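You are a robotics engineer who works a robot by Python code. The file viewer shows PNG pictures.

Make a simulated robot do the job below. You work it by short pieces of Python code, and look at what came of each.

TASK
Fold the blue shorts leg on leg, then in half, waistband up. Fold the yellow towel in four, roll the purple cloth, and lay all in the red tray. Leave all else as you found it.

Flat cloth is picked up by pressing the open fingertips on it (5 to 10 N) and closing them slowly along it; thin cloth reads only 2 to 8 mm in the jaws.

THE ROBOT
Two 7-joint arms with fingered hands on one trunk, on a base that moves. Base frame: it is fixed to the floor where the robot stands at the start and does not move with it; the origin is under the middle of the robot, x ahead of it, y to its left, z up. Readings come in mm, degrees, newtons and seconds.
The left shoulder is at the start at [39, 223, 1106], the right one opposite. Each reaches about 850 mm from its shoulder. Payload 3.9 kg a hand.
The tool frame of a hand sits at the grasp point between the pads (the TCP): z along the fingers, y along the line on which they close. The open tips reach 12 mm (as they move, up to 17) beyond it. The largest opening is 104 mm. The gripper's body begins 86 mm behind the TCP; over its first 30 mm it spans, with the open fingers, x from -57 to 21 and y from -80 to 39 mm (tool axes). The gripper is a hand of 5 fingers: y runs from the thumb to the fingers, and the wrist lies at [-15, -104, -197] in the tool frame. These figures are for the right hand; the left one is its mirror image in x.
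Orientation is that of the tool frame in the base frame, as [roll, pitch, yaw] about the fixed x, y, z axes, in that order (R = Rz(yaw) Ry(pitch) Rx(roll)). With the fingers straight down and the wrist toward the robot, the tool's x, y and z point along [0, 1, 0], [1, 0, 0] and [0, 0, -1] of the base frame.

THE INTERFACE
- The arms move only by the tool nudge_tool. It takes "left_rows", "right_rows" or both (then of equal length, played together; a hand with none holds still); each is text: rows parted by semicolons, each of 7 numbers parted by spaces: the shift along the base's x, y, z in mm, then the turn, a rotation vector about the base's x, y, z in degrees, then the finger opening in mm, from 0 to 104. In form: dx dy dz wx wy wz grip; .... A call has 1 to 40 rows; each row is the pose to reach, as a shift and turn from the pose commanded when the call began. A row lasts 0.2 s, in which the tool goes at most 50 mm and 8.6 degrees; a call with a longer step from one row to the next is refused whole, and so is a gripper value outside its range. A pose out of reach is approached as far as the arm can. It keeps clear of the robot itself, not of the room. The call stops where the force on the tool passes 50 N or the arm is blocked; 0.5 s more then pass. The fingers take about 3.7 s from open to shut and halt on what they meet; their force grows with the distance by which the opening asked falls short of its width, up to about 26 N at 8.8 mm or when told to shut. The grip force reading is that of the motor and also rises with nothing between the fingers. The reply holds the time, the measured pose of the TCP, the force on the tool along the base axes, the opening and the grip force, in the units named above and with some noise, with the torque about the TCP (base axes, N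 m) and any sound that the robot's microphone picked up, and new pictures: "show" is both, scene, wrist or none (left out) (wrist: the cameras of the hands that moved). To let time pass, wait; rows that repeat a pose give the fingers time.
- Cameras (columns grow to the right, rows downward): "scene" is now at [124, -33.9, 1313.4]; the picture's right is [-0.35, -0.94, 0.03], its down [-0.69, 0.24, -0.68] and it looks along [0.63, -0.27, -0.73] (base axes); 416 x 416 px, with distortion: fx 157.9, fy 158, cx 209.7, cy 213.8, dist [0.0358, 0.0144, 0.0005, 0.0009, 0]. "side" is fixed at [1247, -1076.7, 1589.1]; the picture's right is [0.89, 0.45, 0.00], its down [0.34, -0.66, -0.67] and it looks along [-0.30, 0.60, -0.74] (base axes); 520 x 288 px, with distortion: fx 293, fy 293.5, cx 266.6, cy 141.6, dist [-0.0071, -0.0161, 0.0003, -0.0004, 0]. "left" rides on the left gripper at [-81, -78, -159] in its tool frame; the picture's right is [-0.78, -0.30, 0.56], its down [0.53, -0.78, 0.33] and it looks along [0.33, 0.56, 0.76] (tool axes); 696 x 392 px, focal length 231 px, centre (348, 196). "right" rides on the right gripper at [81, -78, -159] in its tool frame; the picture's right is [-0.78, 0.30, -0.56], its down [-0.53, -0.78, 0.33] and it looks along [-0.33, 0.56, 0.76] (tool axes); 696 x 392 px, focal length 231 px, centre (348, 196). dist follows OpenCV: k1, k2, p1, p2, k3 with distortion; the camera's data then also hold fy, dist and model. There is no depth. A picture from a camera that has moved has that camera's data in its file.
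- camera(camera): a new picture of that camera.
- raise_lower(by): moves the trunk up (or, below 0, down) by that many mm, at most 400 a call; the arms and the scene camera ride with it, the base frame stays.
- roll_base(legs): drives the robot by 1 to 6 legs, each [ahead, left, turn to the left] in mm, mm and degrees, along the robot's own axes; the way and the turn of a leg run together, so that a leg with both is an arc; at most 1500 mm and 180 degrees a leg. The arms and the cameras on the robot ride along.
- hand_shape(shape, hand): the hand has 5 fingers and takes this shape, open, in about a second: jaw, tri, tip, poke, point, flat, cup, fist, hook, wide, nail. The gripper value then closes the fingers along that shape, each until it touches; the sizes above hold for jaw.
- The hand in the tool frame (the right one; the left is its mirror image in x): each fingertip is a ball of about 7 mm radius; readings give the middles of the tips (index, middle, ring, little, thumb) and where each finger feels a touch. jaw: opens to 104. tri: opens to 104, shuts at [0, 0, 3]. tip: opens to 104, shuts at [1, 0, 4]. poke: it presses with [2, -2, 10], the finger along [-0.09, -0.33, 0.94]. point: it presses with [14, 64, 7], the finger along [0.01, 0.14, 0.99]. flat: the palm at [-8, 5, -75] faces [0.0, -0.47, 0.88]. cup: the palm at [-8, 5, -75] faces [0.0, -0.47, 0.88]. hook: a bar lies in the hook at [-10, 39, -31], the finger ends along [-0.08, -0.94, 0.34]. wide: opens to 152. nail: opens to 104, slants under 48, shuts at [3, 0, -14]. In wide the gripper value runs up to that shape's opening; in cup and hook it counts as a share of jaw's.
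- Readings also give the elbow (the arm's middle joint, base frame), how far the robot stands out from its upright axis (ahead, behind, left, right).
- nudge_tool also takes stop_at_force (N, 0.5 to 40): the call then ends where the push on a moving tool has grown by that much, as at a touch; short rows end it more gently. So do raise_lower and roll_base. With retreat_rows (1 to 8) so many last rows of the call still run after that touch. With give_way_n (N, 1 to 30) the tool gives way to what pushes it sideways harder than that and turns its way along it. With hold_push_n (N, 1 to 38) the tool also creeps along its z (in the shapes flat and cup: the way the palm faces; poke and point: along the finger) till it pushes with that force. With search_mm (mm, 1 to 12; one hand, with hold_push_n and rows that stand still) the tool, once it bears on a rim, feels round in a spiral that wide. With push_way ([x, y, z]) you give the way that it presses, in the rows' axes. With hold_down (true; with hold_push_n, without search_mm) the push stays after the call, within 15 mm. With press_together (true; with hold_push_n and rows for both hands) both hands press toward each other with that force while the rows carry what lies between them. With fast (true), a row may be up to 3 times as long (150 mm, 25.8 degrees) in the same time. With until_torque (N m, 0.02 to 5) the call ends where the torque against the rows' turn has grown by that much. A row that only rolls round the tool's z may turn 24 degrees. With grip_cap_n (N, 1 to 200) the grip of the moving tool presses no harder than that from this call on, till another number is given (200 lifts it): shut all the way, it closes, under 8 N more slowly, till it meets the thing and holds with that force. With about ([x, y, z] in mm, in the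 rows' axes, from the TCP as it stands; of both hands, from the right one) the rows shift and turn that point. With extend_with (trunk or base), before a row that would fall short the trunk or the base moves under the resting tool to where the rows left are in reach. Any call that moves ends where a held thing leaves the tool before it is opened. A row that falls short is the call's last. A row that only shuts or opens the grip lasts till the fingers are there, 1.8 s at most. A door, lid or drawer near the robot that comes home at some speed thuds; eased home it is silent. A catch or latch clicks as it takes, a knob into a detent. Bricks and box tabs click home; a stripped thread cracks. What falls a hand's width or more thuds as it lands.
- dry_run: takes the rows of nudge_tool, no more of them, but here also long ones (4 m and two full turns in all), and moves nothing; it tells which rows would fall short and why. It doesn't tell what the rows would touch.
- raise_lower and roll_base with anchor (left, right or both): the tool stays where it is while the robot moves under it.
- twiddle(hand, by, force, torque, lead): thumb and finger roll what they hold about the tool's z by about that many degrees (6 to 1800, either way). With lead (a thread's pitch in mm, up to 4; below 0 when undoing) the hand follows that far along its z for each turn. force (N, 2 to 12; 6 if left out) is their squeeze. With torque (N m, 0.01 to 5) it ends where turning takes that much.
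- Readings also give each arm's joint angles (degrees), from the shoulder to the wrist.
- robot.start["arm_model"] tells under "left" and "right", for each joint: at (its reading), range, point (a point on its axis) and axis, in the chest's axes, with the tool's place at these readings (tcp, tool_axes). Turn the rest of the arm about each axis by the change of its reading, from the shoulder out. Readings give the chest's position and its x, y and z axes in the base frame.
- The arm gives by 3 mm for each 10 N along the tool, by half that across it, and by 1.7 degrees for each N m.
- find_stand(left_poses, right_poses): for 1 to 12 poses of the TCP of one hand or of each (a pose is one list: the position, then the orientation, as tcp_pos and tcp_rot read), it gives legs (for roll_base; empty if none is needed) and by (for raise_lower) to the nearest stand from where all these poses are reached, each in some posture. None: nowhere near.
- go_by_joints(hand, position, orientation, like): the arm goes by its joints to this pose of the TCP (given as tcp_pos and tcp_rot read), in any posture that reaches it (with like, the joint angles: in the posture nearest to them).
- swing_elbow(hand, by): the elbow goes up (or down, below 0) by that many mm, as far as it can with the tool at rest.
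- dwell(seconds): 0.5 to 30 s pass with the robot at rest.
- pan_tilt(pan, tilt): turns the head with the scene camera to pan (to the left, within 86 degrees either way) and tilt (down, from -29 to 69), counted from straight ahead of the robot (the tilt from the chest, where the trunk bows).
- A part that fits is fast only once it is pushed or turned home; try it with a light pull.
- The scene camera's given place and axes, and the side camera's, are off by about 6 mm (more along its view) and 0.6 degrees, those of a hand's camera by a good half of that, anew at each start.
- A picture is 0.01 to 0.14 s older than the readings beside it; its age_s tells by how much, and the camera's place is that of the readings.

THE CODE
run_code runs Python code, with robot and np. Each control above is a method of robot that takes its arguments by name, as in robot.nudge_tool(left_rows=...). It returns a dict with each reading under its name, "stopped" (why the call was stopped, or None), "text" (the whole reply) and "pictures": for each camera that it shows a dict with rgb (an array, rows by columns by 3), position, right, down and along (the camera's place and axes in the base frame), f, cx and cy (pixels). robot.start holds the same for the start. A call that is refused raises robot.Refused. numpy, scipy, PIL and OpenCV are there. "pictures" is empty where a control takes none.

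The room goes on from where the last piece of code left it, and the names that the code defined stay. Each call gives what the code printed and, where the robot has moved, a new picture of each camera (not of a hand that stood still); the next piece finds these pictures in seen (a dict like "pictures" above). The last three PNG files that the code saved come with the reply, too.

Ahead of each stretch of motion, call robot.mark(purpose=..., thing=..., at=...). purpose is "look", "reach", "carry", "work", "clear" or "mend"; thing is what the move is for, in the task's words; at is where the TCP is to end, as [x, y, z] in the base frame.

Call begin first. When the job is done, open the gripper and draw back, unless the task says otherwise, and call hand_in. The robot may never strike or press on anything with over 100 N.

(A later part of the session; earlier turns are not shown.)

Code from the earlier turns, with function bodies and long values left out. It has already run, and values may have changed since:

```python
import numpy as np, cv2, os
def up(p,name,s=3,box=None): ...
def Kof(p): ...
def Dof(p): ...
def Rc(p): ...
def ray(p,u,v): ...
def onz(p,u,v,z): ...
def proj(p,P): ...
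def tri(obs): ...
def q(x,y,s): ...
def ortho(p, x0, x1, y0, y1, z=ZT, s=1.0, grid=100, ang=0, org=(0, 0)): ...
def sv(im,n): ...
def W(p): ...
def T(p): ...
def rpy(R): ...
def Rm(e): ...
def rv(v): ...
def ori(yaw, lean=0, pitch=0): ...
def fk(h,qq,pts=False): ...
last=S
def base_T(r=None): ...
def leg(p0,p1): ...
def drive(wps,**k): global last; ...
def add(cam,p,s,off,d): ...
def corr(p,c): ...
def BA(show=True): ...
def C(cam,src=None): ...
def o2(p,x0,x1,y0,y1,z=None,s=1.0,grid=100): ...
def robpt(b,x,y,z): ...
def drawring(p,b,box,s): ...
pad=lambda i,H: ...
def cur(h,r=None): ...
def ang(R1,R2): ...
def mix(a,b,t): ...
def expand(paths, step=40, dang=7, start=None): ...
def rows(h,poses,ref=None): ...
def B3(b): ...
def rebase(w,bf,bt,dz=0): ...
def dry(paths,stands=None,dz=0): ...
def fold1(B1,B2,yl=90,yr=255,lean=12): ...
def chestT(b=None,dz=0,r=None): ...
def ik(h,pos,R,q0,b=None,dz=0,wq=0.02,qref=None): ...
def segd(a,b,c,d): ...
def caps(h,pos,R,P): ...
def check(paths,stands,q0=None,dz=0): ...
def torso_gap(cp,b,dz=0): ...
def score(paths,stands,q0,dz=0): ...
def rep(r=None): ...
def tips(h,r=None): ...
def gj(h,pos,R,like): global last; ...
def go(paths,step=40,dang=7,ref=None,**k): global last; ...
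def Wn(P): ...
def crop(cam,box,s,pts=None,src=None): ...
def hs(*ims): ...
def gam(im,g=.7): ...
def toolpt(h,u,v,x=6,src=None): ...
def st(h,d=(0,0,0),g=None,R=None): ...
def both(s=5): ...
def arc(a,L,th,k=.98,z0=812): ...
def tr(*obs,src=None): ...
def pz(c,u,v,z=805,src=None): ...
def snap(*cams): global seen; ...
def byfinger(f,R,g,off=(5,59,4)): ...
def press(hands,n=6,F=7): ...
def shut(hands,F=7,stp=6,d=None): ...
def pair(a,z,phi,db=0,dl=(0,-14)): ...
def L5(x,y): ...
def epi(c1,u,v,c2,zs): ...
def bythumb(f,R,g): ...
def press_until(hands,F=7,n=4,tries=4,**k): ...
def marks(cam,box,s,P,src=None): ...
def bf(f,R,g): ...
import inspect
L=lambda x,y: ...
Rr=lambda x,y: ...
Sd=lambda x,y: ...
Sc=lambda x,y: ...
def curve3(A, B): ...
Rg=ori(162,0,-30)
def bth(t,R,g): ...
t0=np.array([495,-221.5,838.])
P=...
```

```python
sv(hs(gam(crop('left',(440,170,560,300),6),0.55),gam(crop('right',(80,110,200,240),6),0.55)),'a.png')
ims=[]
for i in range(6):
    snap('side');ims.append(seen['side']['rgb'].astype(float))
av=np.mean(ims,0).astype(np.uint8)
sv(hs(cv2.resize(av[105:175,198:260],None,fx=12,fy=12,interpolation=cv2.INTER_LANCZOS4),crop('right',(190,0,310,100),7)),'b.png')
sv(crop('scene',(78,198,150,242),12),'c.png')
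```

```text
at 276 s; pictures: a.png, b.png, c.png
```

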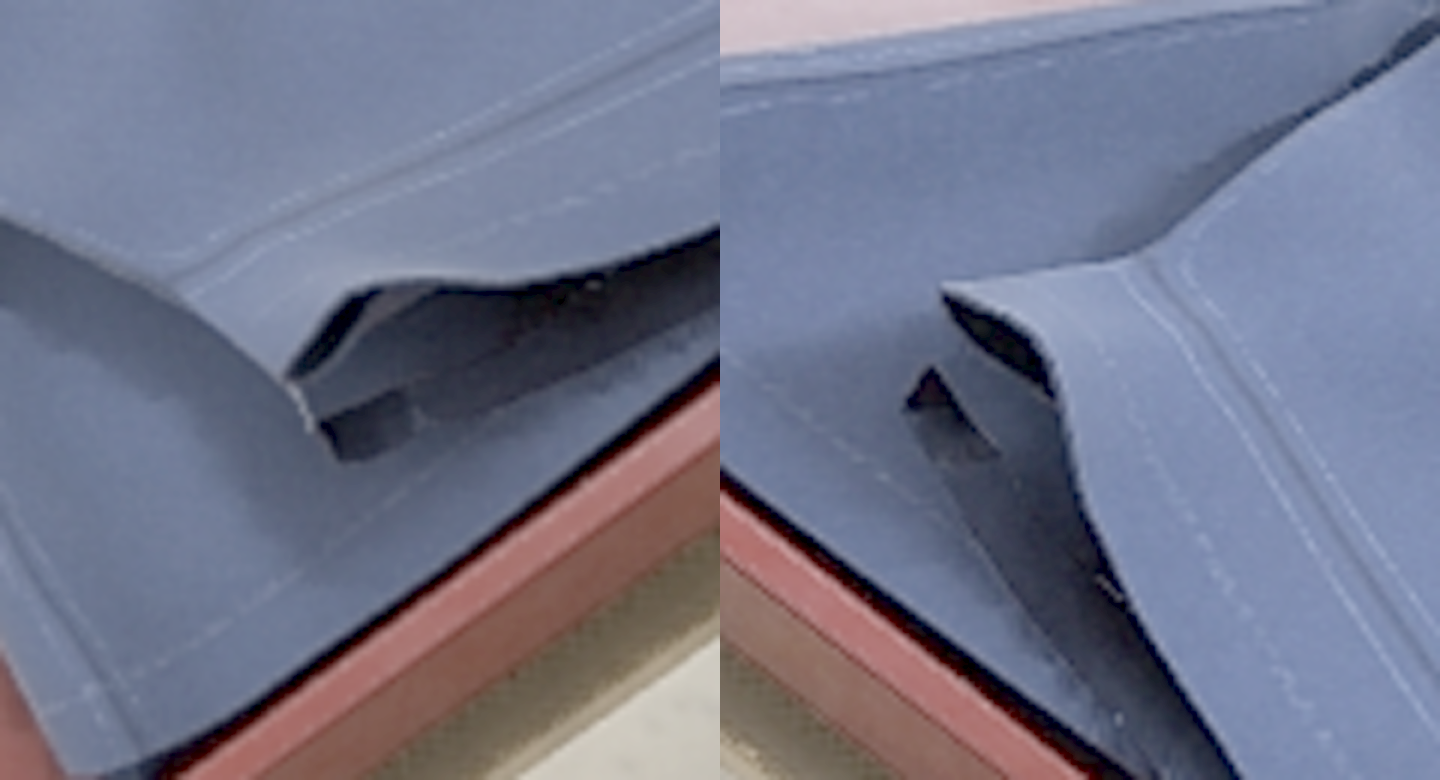

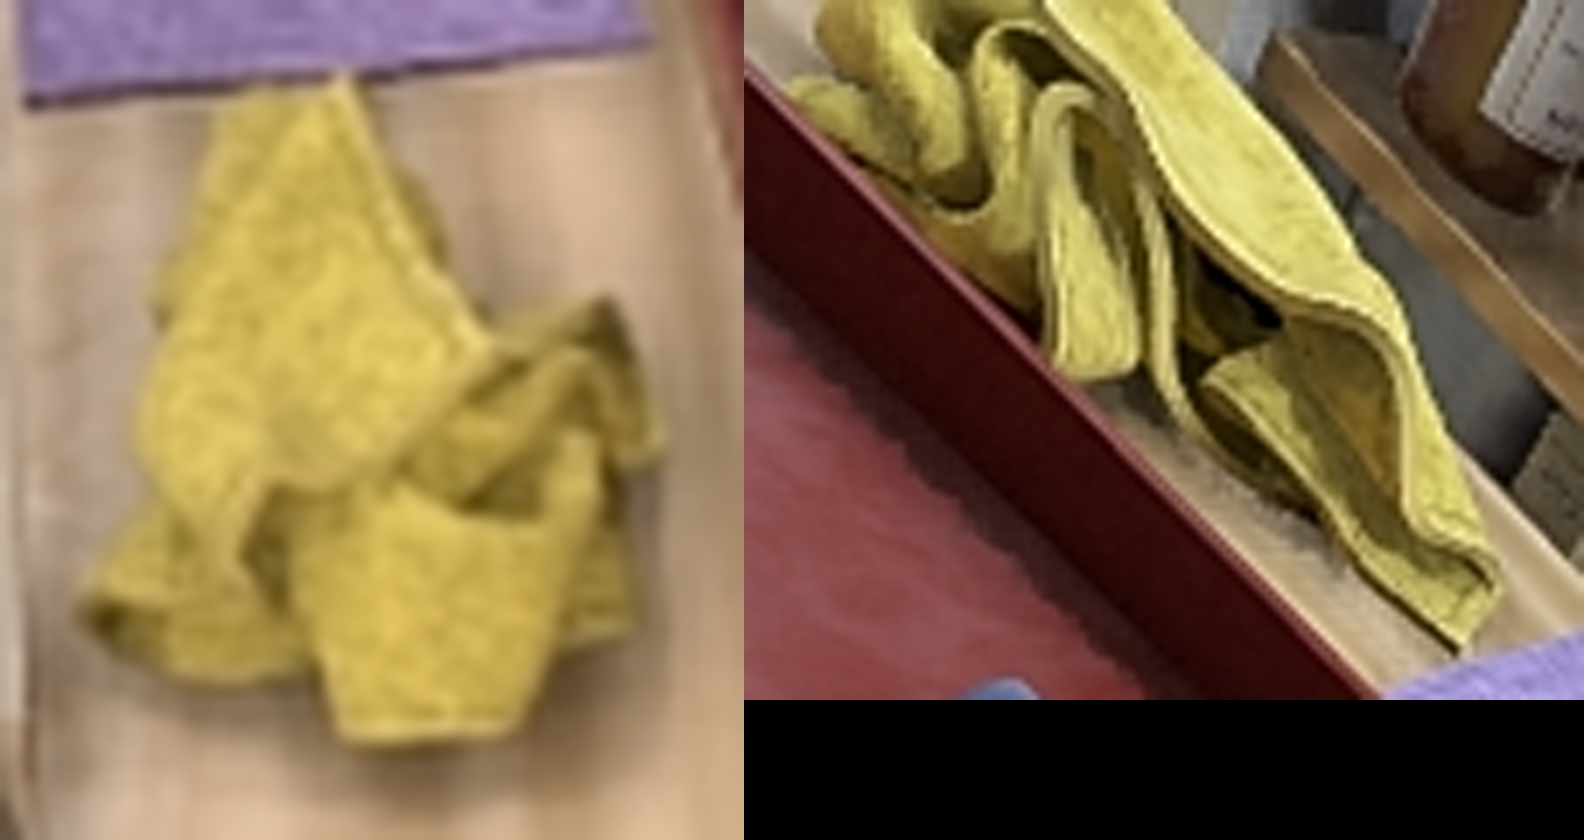

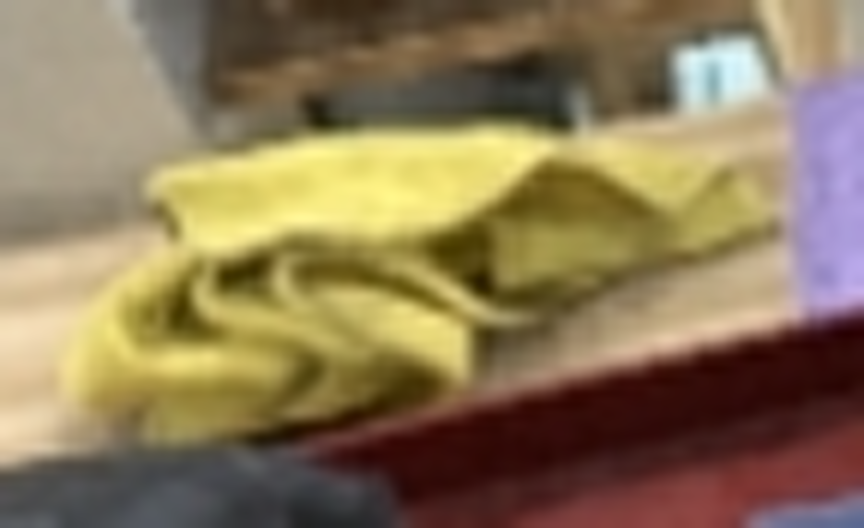

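```python
print('corner',tr(('left',487.8,232.5),('right',116.7,157.8)))
print('bump',tr(('left',440+365/6-.5,170+287/6-.5),('right',80+315/6-.5,110+330/6-.5)))
print('inner',tr(('left',440+318/6-.5,170+425/6-.5),('right',80+212/6-.5,110+367/6-.5)))
print('fold crease',tr(('left',505,77),('right',321,200)),'fold open',tr(('left',386,174),('right',228,97)))
print('waist crease',tr(('left',665,153),('right',213,291)))
print('hem outer',tr(('left',452,299),('right',21,133)))
```

```text
corner (array([ 540.4, -242.4,  854.5]), [0.7, 0.7])
bump (array([ 540.3, -222.3,  866.9]), [0.8, 0.8])
inner (array([ 542.8, -242.7,  830.8]), [0.0, 0.0])
fold crease (array([363.3, -40.1, 846.5]), [1.0, 1.0]) fold open (array([ 335.8, -283.8,  840.7]), [0.2, 0.2])
waist crease (array([574.6, -65.6, 830.3]), [0.8, 0.8])
hem outer (array([ 565.8, -330.3,  812.6]), [1.9, 1.9])
at 276 s; pictures: none, as the robot has not moved
```

```python
b0=base_T();q0={h:last[h+'_joint angles'] for h in('left','right')}
P={'left':[((170,-530,960),ori(175,0,-5),70),((130,-530,810),ori(180,0,0),70)],'right':[((160,-270,950),ori(190,0,-5),70),((100,-285,810),ori(180,0,0),70)]}
for a in (790,765):
  for dz in (0,-60,-100):
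    b1=np.array([a,-400,180.]);print(a,dz,score(P,[b1,b1],q0,dz))
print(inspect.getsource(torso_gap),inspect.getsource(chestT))
print({k:v for k,v in last.items() if 'stands' in k or 'out' in k or 'chest' in k})
```

```text
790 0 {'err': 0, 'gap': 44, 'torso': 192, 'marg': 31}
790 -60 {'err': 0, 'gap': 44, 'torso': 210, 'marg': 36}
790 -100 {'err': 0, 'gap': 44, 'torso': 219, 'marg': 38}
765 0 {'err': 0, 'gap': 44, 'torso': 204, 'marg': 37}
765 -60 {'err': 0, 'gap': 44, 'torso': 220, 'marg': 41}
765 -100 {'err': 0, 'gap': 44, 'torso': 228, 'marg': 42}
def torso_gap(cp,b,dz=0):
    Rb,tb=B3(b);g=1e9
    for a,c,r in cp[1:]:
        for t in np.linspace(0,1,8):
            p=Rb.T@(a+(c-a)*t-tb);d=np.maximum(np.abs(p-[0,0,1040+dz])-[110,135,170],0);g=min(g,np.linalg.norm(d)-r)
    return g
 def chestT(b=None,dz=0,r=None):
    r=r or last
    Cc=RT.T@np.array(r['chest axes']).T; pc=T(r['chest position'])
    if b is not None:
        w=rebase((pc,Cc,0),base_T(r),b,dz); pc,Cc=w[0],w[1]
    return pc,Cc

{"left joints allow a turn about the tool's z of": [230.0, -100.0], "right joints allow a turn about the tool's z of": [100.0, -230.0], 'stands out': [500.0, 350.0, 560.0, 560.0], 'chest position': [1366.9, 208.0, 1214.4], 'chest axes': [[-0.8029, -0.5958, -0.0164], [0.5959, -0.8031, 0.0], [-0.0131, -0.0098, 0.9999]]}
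at 276 s; pictures: none, as the robot has not moved
```

```python
robot.mark(purpose='reach',thing='yellow towel',at=W([170,-275,960]).tolist())
drive([[780,-400,180]])
last=robot.pan_tilt(pan=0,tilt=52)
P={'left':[((200,-535,975),ori(175,0,-3),70)],'right':[((190,-275,965),ori(188,0,-3),70)]}
print(dry(P));go(P,step=35);rep()
snap('scene','side','left','right')
sv(hs(o2(C('left'),0,260,-600,-220,z=835,s=2.2),o2(C('right'),0,260,-600,-220,z=835,s=2.2)),'a.png')
```

```text
[[185.0, 222.0, 0.1]] None [ 783.1 -392.7 -180.3]
every row is in reach
t 281.5 stopped: None base [ 783.2 -392.7 -180.3] chest z 1215.1
left [ 200.2 -534.8  975.3] y [-0.99  0.09  0.05] z [-0.05  0.01 -1.  ] F [ 0.  -0.5  0. ] w 67.7 gf 0.0 q [81, 38, -85, 95, 49, -66, 59]
right [ 189.7 -275.7  965. ] y [-0.99 -0.14  0.05] z [-0.05 -0.01 -1.  ] F [-0.2  0.   0.1] w 70.7 gf 0.1 q [73, 33, -74, 90, 45, -69, 50]
  * left joints allow a turn about the tool's z of : [120.0, -130.0]
  * right joints allow a turn about the tool's z of : [120.0, -110.0]
at 282 s; pictures: scene, right, left, side, a.png
```

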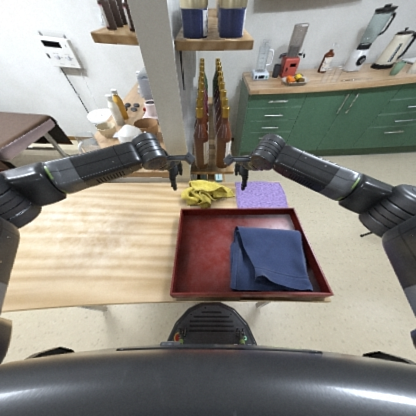

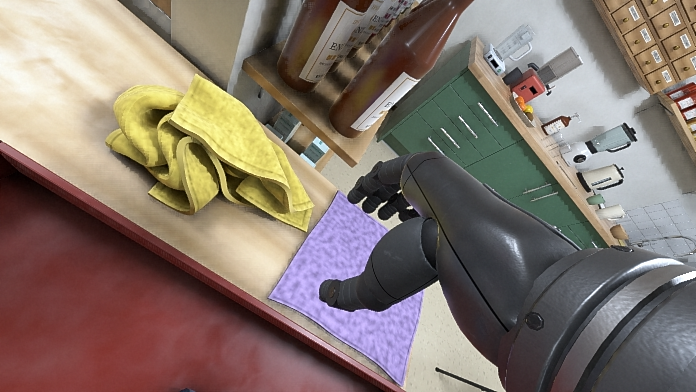

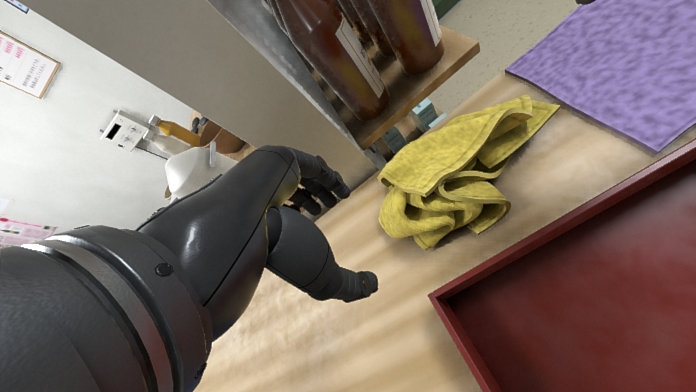

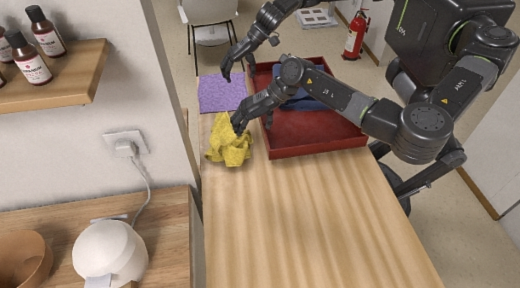

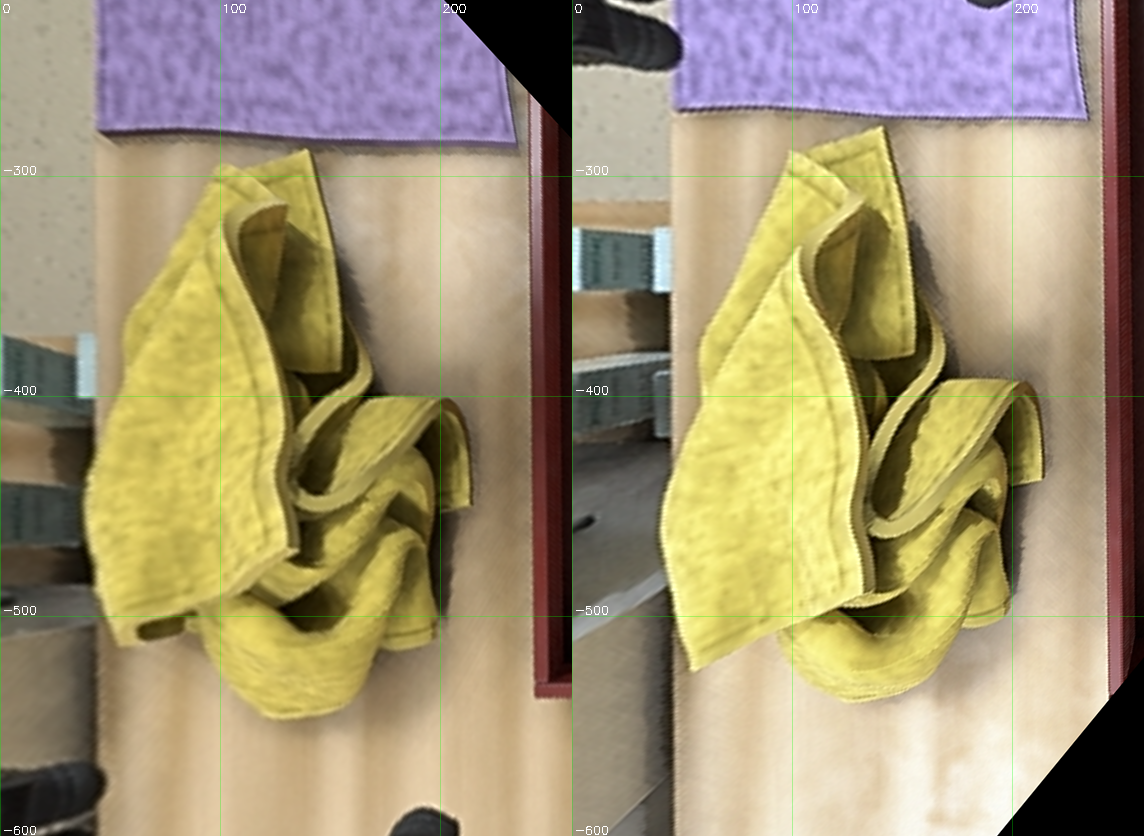

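```python
def avg(cam,n=5):
    ims=[]
    for i in range(n):
        snap(cam);ims.append(seen[cam]['rgb'].astype(float))
    seen[cam]=dict(seen[cam]);seen[cam]['rgb']=np.mean(ims,0).round().astype(np.uint8)
avg('left');avg('right')
sv(gam(crop('right',(95,60,325,245),6),0.8),'a.png')
sv(gam(crop('left',(365,85,570,260),6),0.7),'b.png')
```

```text
at 282 s; pictures: a.png, b.png
```

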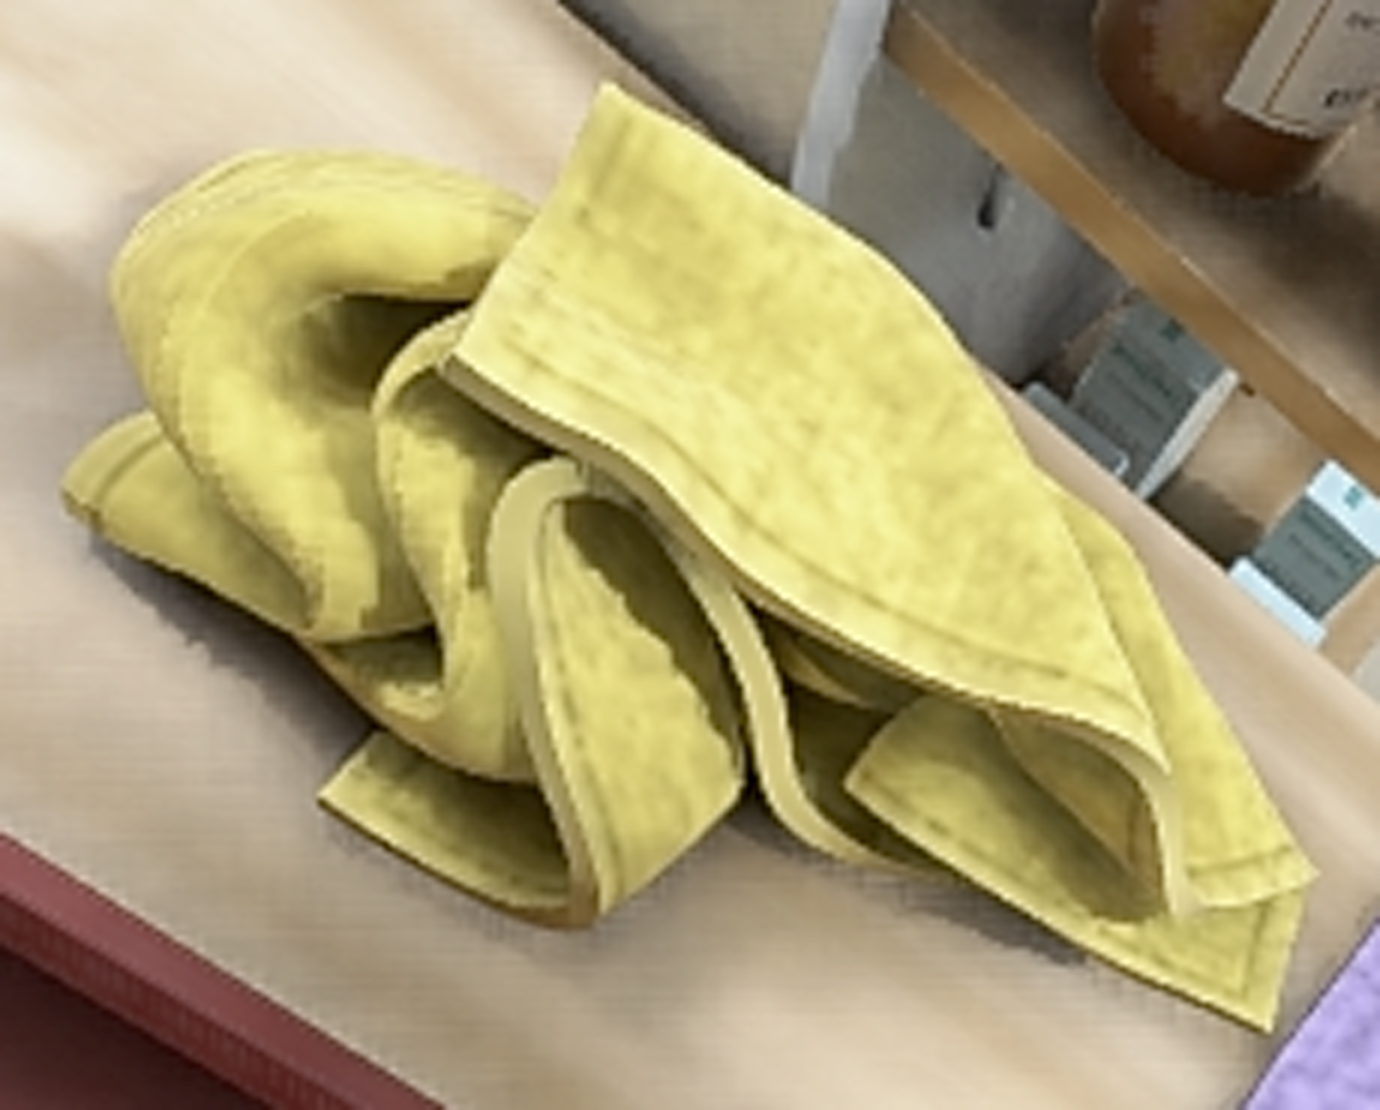

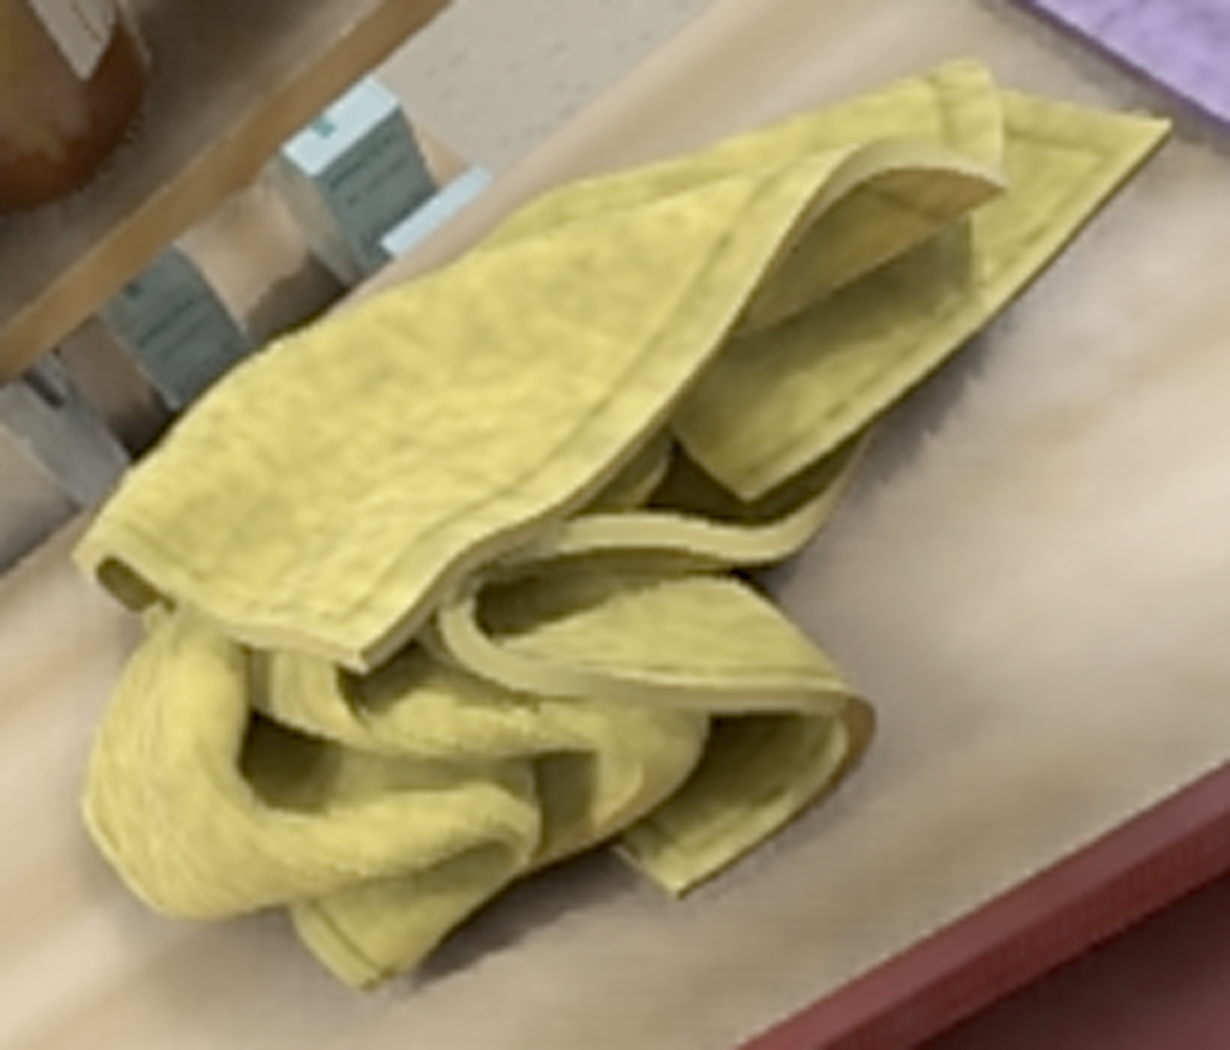

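```python
L=lambda x,y:('left',365+x/6-.5,85+y/6-.5);Rr=lambda x,y:('right',95+x/6-.5,60+y/6-.5)
pts=dict(A=(L(362,660),Rr(450,355)),Alow=(L(362,672),Rr(438,372)),B=(L(1170,122),Rr(1272,1030)),C=(L(680,895),Rr(320,800)),f2=(L(1005,187),Rr(1178,918)),f3=(L(985,62),Rr(1318,878)),f1=(L(860,145),Rr(1165,770)),
 bc1=(L(748,497),Rr(848,780)),ad1=(L(75,555),Rr(607,84)),cfold=(L(868,700),Rr(595,920)),h=(L(365,988),Rr(62,495)),b3=(L(1000,90),Rr(1302,900)),loop=(L(440,610),Rr(530,470)))
for k,v in pts.items(): print(k,tr(*v))
print('AB edge')
curve3([L(*p) for p in [(400,620),(450,560),(520,515),(600,450),(680,360),(760,240)]],[Rr(*p) for p in [(450,355),(520,400),(620,450),(700,530),(780,600),(900,660),(1000,695),(1100,730),(1165,770)]])
print('purple',tr(('left',505,71),('right',338,191)),tr(('left',657,150),('right',269,298)))
```

```text
A (array([ 155.4, -468.2,  876.3]), [0.2, 0.2])
Alow (array([ 155.5, -469.7,  870.9]), [0.6, 0.6])
B (array([ 124.2, -270.4,  805.5]), [0.6, 0.6])
C (array([ 205.7, -447.5,  804. ]), [0.3, 0.3])
f2 (array([ 126.7, -308.7,  827.2]), [1.2, 1.2])
f3 (array([  92.2, -285.4,  821. ]), [1.1, 1.1])
f1 (array([ 120.5, -333.7,  863.3]), [1.0, 1.0])
bc1 (array([ 144.9, -383.3,  816.4]), [0.1, 0.1])
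ad1 (array([  75.3, -508.4,  860.3]), [0.1, 0.1])
cfold (array([ 197.8, -396.9,  817.5]), [1.6, 1.6])
h (array([ 188.2, -514. ,  808. ]), [0.4, 0.4])
b3 (array([  94.8, -284. ,  812.1]), [1.1, 1.1])
loop (array([ 156. , -450.1,  869.1]), [2.9, 2.9])
AB edge
(array([  97.1, -455.9,  776.7]), [0.0, 0.0])
(array([ 147. , -442.8,  872.5]), [0.3, 0.3])
(array([ 159.1, -429.9,  892.4]), [0.0, 0.0])
(array([ 178.6, -420. ,  928.2]), [0.0, 0.0])
(array([ 118.9, -376.7,  836.7]), [0.1, 0.1])
(array([  94.5, -340.7,  818.8]), [0.0, 0.0])
purple (array([  18.5, -259.8,  799.9]), [0.5, 0.5]) (array([ 226.8, -264.1,  802.1]), [0.9, 0.9])
at 282 s; pictures: none, as the robot has not moved
```

```python
from scipy import ndimage as ndi
def sweep(a0,a1,b0,b1,zs,cams=('left','right'),s=1.0,sig=3.5):
    P=[C(c) for c in cams];sc=[];ims=[]
    for z in zs:
        I=[o2(p,a0,a1,b0,b1,z=z,s=s,grid=0) for p in P];ims.append(I[-1])
        G=[np.log(i[...,:2].astype(float).mean(2)+8) for i in I]
        G=[ndi.gaussian_filter(g,0.8*s)-ndi.gaussian_filter(g,4*s) for g in G]
        f=lambda x:ndi.gaussian_filter(x,sig*s)
        sc.append(f(G[0]*G[1])/np.sqrt(f(G[0]**2)*f(G[1]**2)+1e-9))
    sc=np.array(sc);k=sc.argmax(0);H=np.array(zs)[k];Q=sc.max(0)
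    tex=np.take_along_axis(np.array(ims),k[None,...,None],0)[0]
    return H,Q,tex
def hshow(H,Q,tex,a0,b1,s,z0,z1,k=3,qmin=.55,g=20):
    col=cv2.applyColorMap((np.clip((H-z0)/(z1-z0),0,1)*255).astype(np.uint8),cv2.COLORMAP_JET)[...,::-1].copy();col[Q<qmin]=0
    out=[]
    for j,im in enumerate((tex,col)):
        im=cv2.resize(np.ascontiguousarray(im),None,fx=k,fy=k,interpolation=cv2.INTER_LINEAR)
        for a in range(int(np.ceil(a0/g))*g,int(a0+H.shape[1]/s),g):
            cv2.putText(im,str(a),(int((a-a0)*s*k)-10,12),0,.38,(255,255,255),1)
            for b in range(int(np.floor(b1/g))*g,int(b1-H.shape[0]/s),-g):
                u,v=int((a-a0)*s),int((b1-b)*s)
                if u<H.shape[1] and v<H.shape[0]:
                    cv2.circle(im,(u*k,v*k),1,(255,0,0),-1)
                    if j==1 and Q[v,u]>qmin: cv2.putText(im,str(int(H[v,u]-800)),(u*k+2,v*k-2),0,.38,(255,255,255),1)
        for b in range(int(np.floor(b1/g))*g,int(b1-H.shape[0]/s),-g): cv2.putText(im,str(b),(0,int((b1-b)*s*k)+4),0,.38,(255,255,255),1)
        out.append(im)
    return hs(*out)
H,Q,tex=sweep(30,240,-560,-250,np.arange(796,890,1.5))
sv(hshow(H,Q,tex,30,-250,1,800,885),'a.png')
```

```text
at 282 s; pictures: a.png
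```

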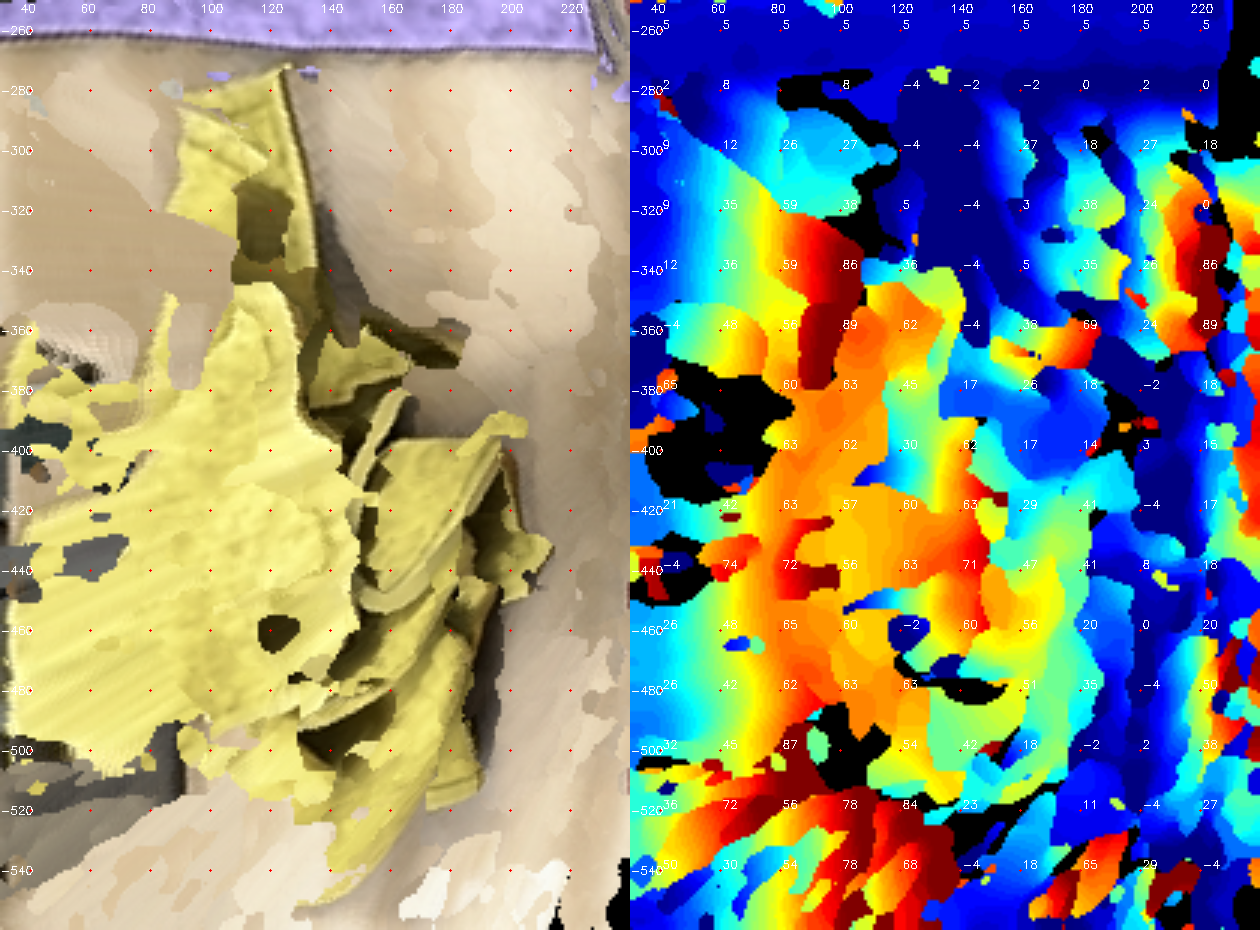

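```python
Rg=ori(145,0,-25)
P={'left':[bth((190,-508,915),ori(155,0,-17),56),bth((169,-490,864),Rg,52),bth((141,-469,859),Rg,52)]}
print([p[0].round() for p in P['left']],dry(P))
robot.mark(purpose='reach',thing='yellow towel',at=W(P['left'][-1][0]).tolist())
go(P,step=[30,18,10]);rep()
snap('side','left','right')
sv(gam(crop('left',(240,100,560,380),3),0.6),'a.png')
sv(gam(crop('right',(95,30,325,245),4),0.7),'b.png')
```

```text
[array([ 159., -494.,  927.]), array([ 144., -473.,  880.]), array([ 116., -452.,  875.])] every row is in reach
t 285.1 stopped: None base [ 783.2 -392.7 -180.3] chest z 1215.1
left [ 117.1 -451.2  875.2] y [-0.74  0.52  0.42] z [-0.35  0.24 -0.91] F [ 0.3 -0.7  0.4] w 52.5 gf 0.2 q [70, 26, -92, 66, 43, -12, 37]
right [ 189.8 -275.4  964.7] y [-0.99 -0.14  0.05] z [-0.05 -0.01 -1.  ] F [ 0.1 -0.2  0.1] w 70.7 gf 0.1 q [73, 33, -74, 90, 45, -69, 51]
  * left joints allow a turn about the tool's z of : [0.0, -130.0]
at 285 s; pictures: scene, left, side, a.png, b.png
```

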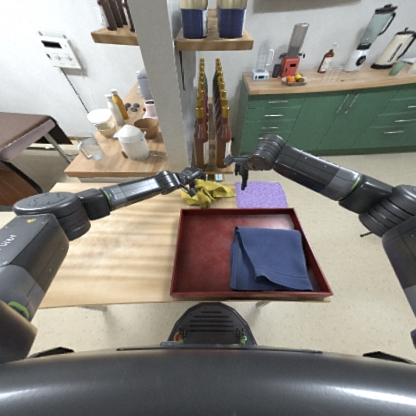

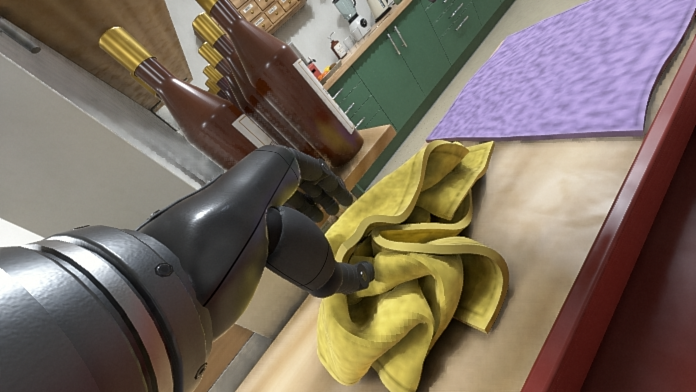

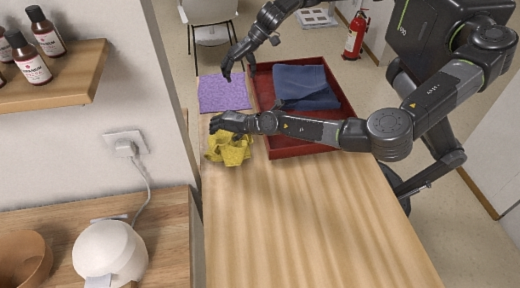

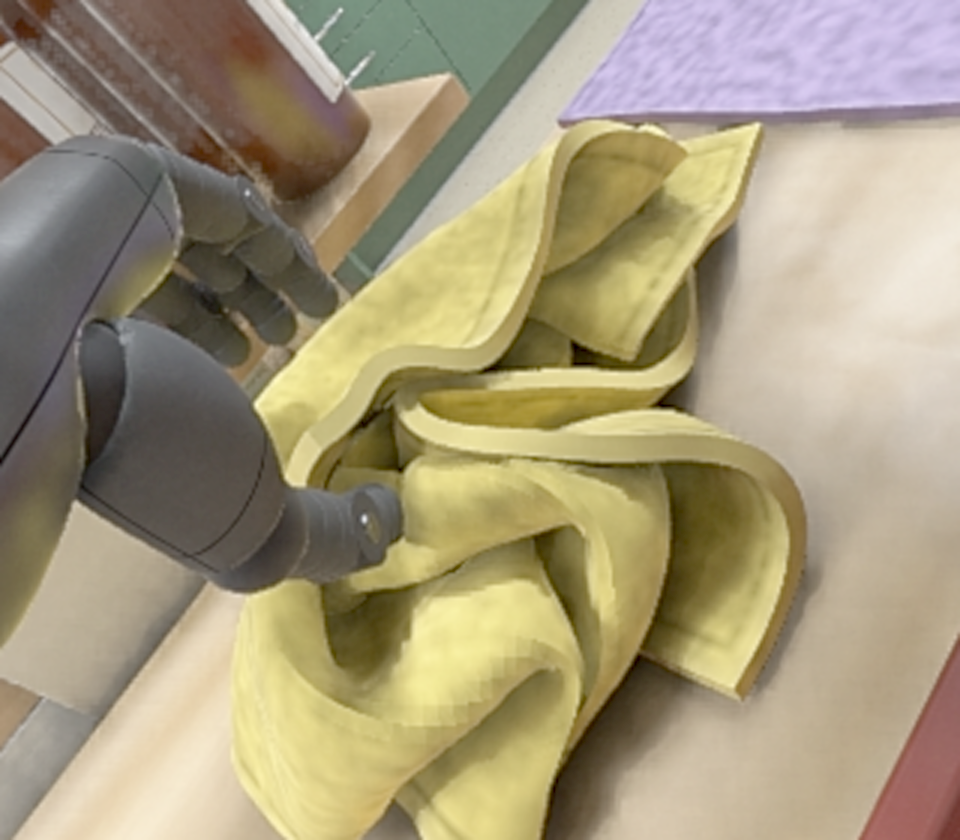

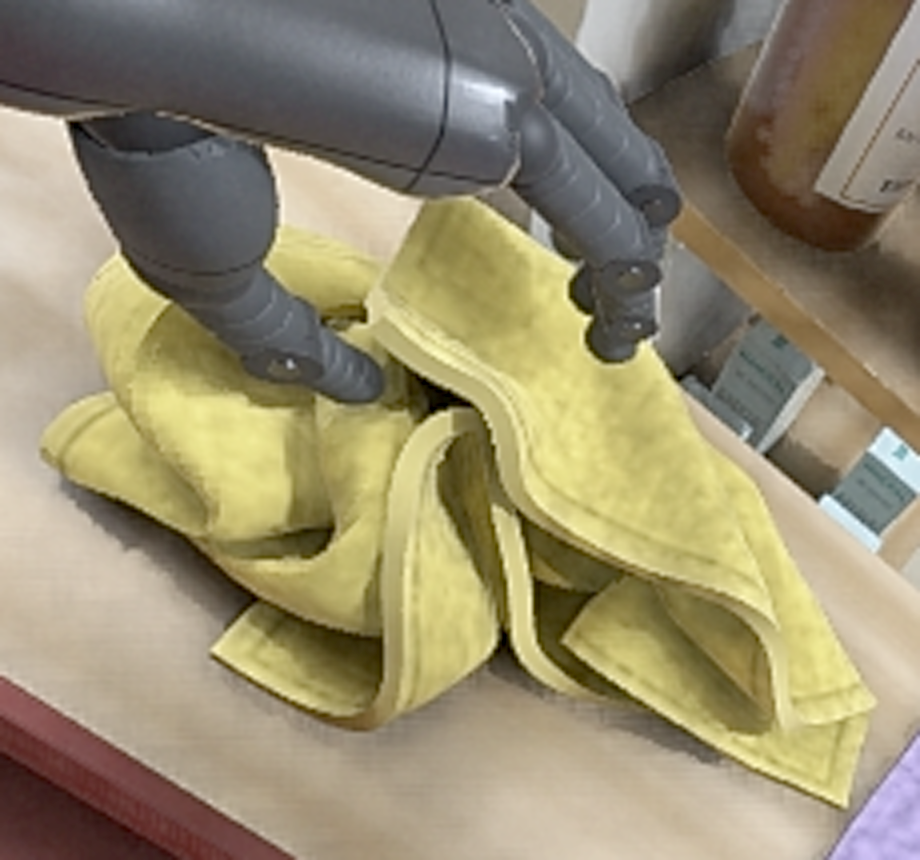

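```python
L=lambda x,y:('left',240+x/3-.5,100+y/3-.5);Rr=lambda x,y:('right',95+x/4-.5,30+y/4-.5)
print(tips('left'))
print('A?',tr(L(288,478),Rr(368,303)),tr(L(300,440),Rr(385,320)))
print('bump',tr(L(395,352),Rr(495,385)),tr(L(490,350),Rr(525,495)))
print('loop',tr(L(400,400),Rr(455,410)))
print('roll',tr(L(410,470),Rr(415,410)))
curve3([L(*p) for p in [(288,478),(300,440),(330,405),(365,365),(395,350),(440,348),(490,345),(520,290)]],[Rr(*p) for p in [(368,300),(395,315),(440,345),(490,378),(520,420),(525,480),(560,510),(640,550),(720,580)]])
sv(hs(gam(crop('left',(310,195,410,305),8),0.7),gam(crop('right',(150,80,250,190),8),0.7)),'a.png')
```

```text
[[  93.9 -427.9  885. ]
 [  84.3 -442.2  886.1]
 [  75.8 -455.9  889.5]
 [  70.7 -470.9  901.2]
 [ 141.  -468.3  857.8]]
A? (array([ 130.2, -471.9,  879.2]), [1.7, 1.7]) (array([ 135.7, -462.5,  886.9]), [2.0, 2.0])
bump (array([ 131.3, -432.2,  882. ]), [3.2, 3.2]) (array([ 138. , -412.9,  860. ]), [1.4, 1.4])
loop (array([ 135.9, -439.2,  871.4]), [0.0, 0.0])
roll (array([ 133.9, -451.6,  853.3]), [0.7, 0.7])
(array([ 129.8, -472.2,  879.2]), [1.4, 1.4])
(array([ 137.7, -463.9,  889.9]), [0.1, 0.1])
(array([ 132.5, -452.2,  885.8]), [0.1, 0.1])
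(array([ 126.8, -437.3,  881. ]), [0.0, 0.0])
(array([ 127.1, -428.3,  876.1]), [0.2, 0.2])
(array([ 131.9, -419.9,  867.7]), [0.3, 0.3])
(array([ 127.6, -406.8,  850.3]), [0.1, 0.1])
(array([ 117.8, -383.1,  845.2]), [0.1, 0.1])
at 285 s; pictures: a.png
```

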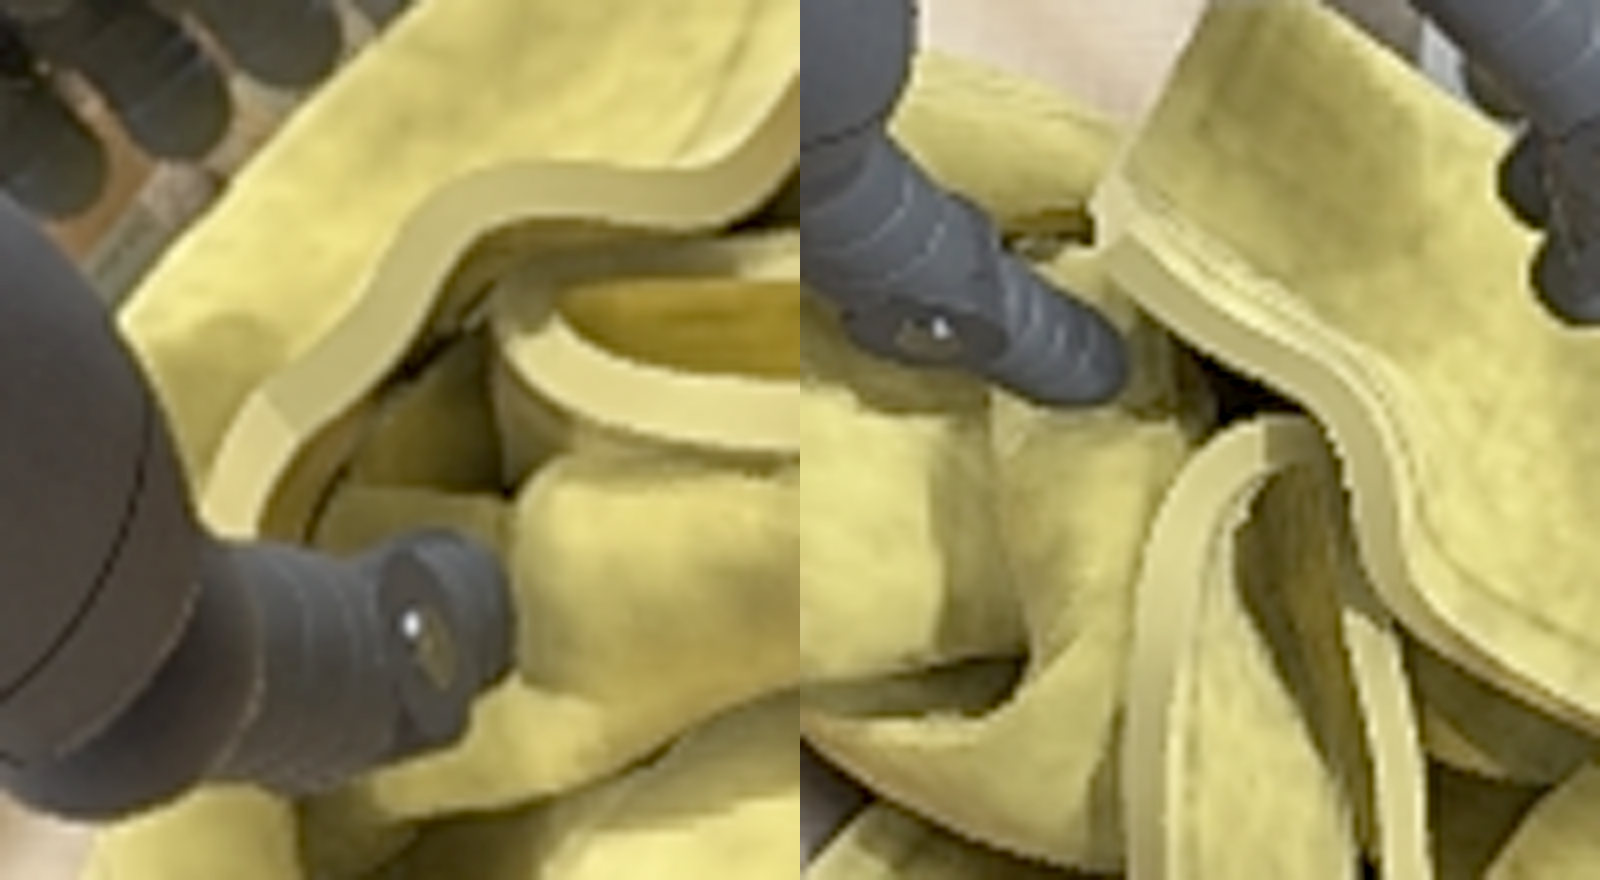

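```python
t0=np.array([141,-468.5,858.]);t1=np.array([130,-462,858.])
gs=(45,38,31,24,16,8)
P={'left':[bth(t0+(t1-t0)*min(1,(i+1)/4),Rg,g) for i,g in enumerate(gs)]+[bth(t1,Rg,0)]*4}
go(P,step=20);rep()
snap('left','right')
sv(hs(gam(crop('left',(290,170,450,330),5),0.7),gam(crop('right',(130,50,290,210),5),0.7)),'a.png')
```

```text
t 287.5 stopped: None base [ 783.2 -392.7 -180.3] chest z 1215.1
left [ 124.1 -459.   863.3] y [-0.74  0.52  0.43] z [-0.35  0.25 -0.9 ] F [-0.1 -0.5  0.6] w 0.0 gf 26.1 q [68, 28, -92, 67, 42, -11, 36]
right [ 189.8 -275.4  964.7] y [-0.99 -0.14  0.05] z [-0.05 -0.01 -1.  ] F [ 0.1 -0.1  0.2] w 70.7 gf 0.0 q [73, 33, -74, 90, 45, -69, 51]
  * left_mean force : [0.3, -0.61, 0.63]
  * right_mean force : [0.12, -0.01, 0.2]
  * left joints allow a turn about the tool's z of : [0.0, -130.0]
at 288 s; pictures: scene, left, side, a.png
```

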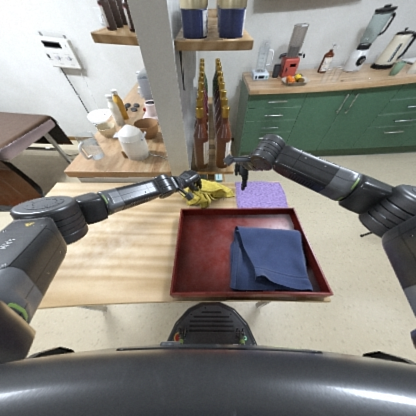

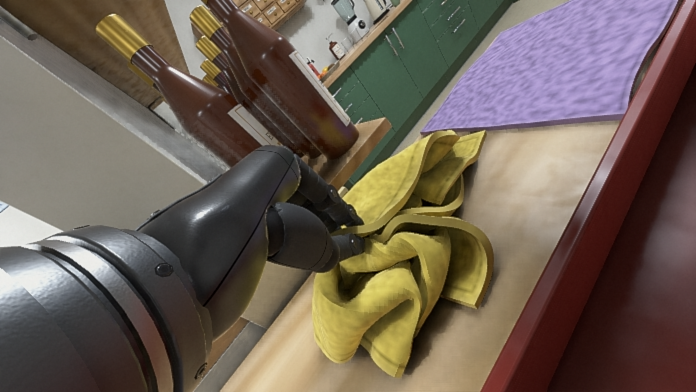

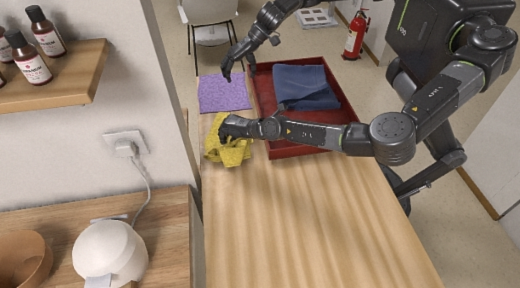

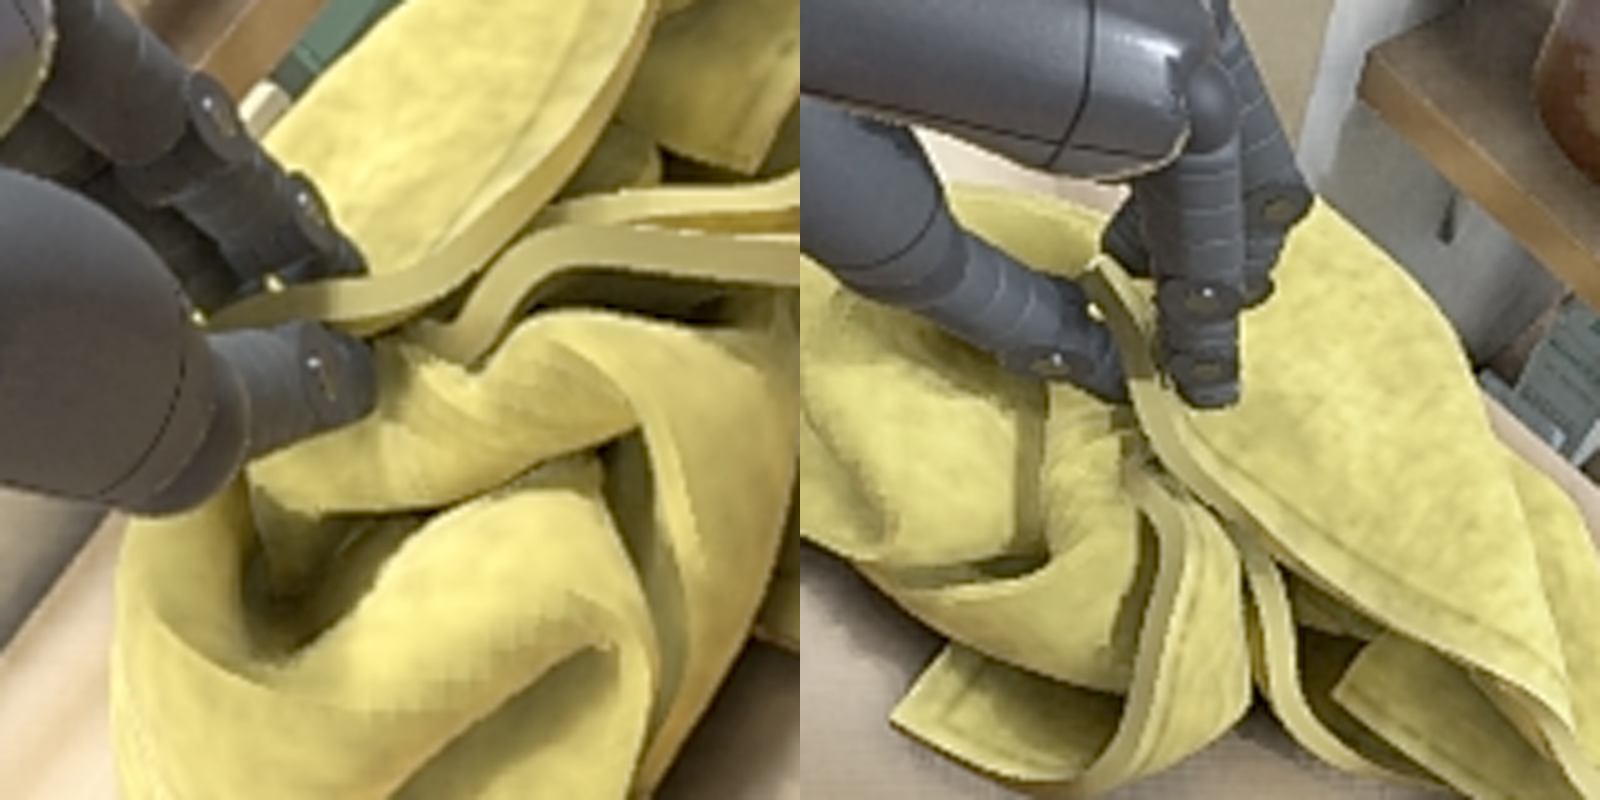

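```python
P={'left':[((135,-468,910),ori(148,0,-20),0),((165,-505,1000),ori(160,0,-8),0)]}
print(dry(P))
robot.mark(purpose='work',thing='yellow towel',at=W([165,-505,1000]).tolist())
go(P,step=25);rep()
snap('left','right','side','scene')
sv(hs(gam(crop('left',(290,120,620,392),2.5),0.7),gam(crop('right',(60,0,360,260),2.6),0.7)),'a.png')
sv(crop('side',(185,70,285,185),8),'b.png')
```

```text
every row is in reach
t 289.7 stopped: None base [ 783.2 -392.7 -180.3] chest z 1214.9
left [ 165.9 -505.2  999.7] y [-0.93  0.34  0.14] z [-0.13  0.05 -0.99] F [ 0.2 -0.4 -0.5] w 0.0 gf 26.1 q [91, 35, -95, 87, 60, -48, 45]
right [ 189.7 -275.6  964.6] y [-0.99 -0.14  0.05] z [-0.05 -0.01 -1.  ] F [ 0.1 -0.1  0.1] w 70.7 gf 0.0 q [73, 33, -74, 90, 45, -69, 50]
  * left joints allow a turn about the tool's z of : [90.0, -130.0]
at 290 s; pictures: scene, left, side, a.png, b.png
```

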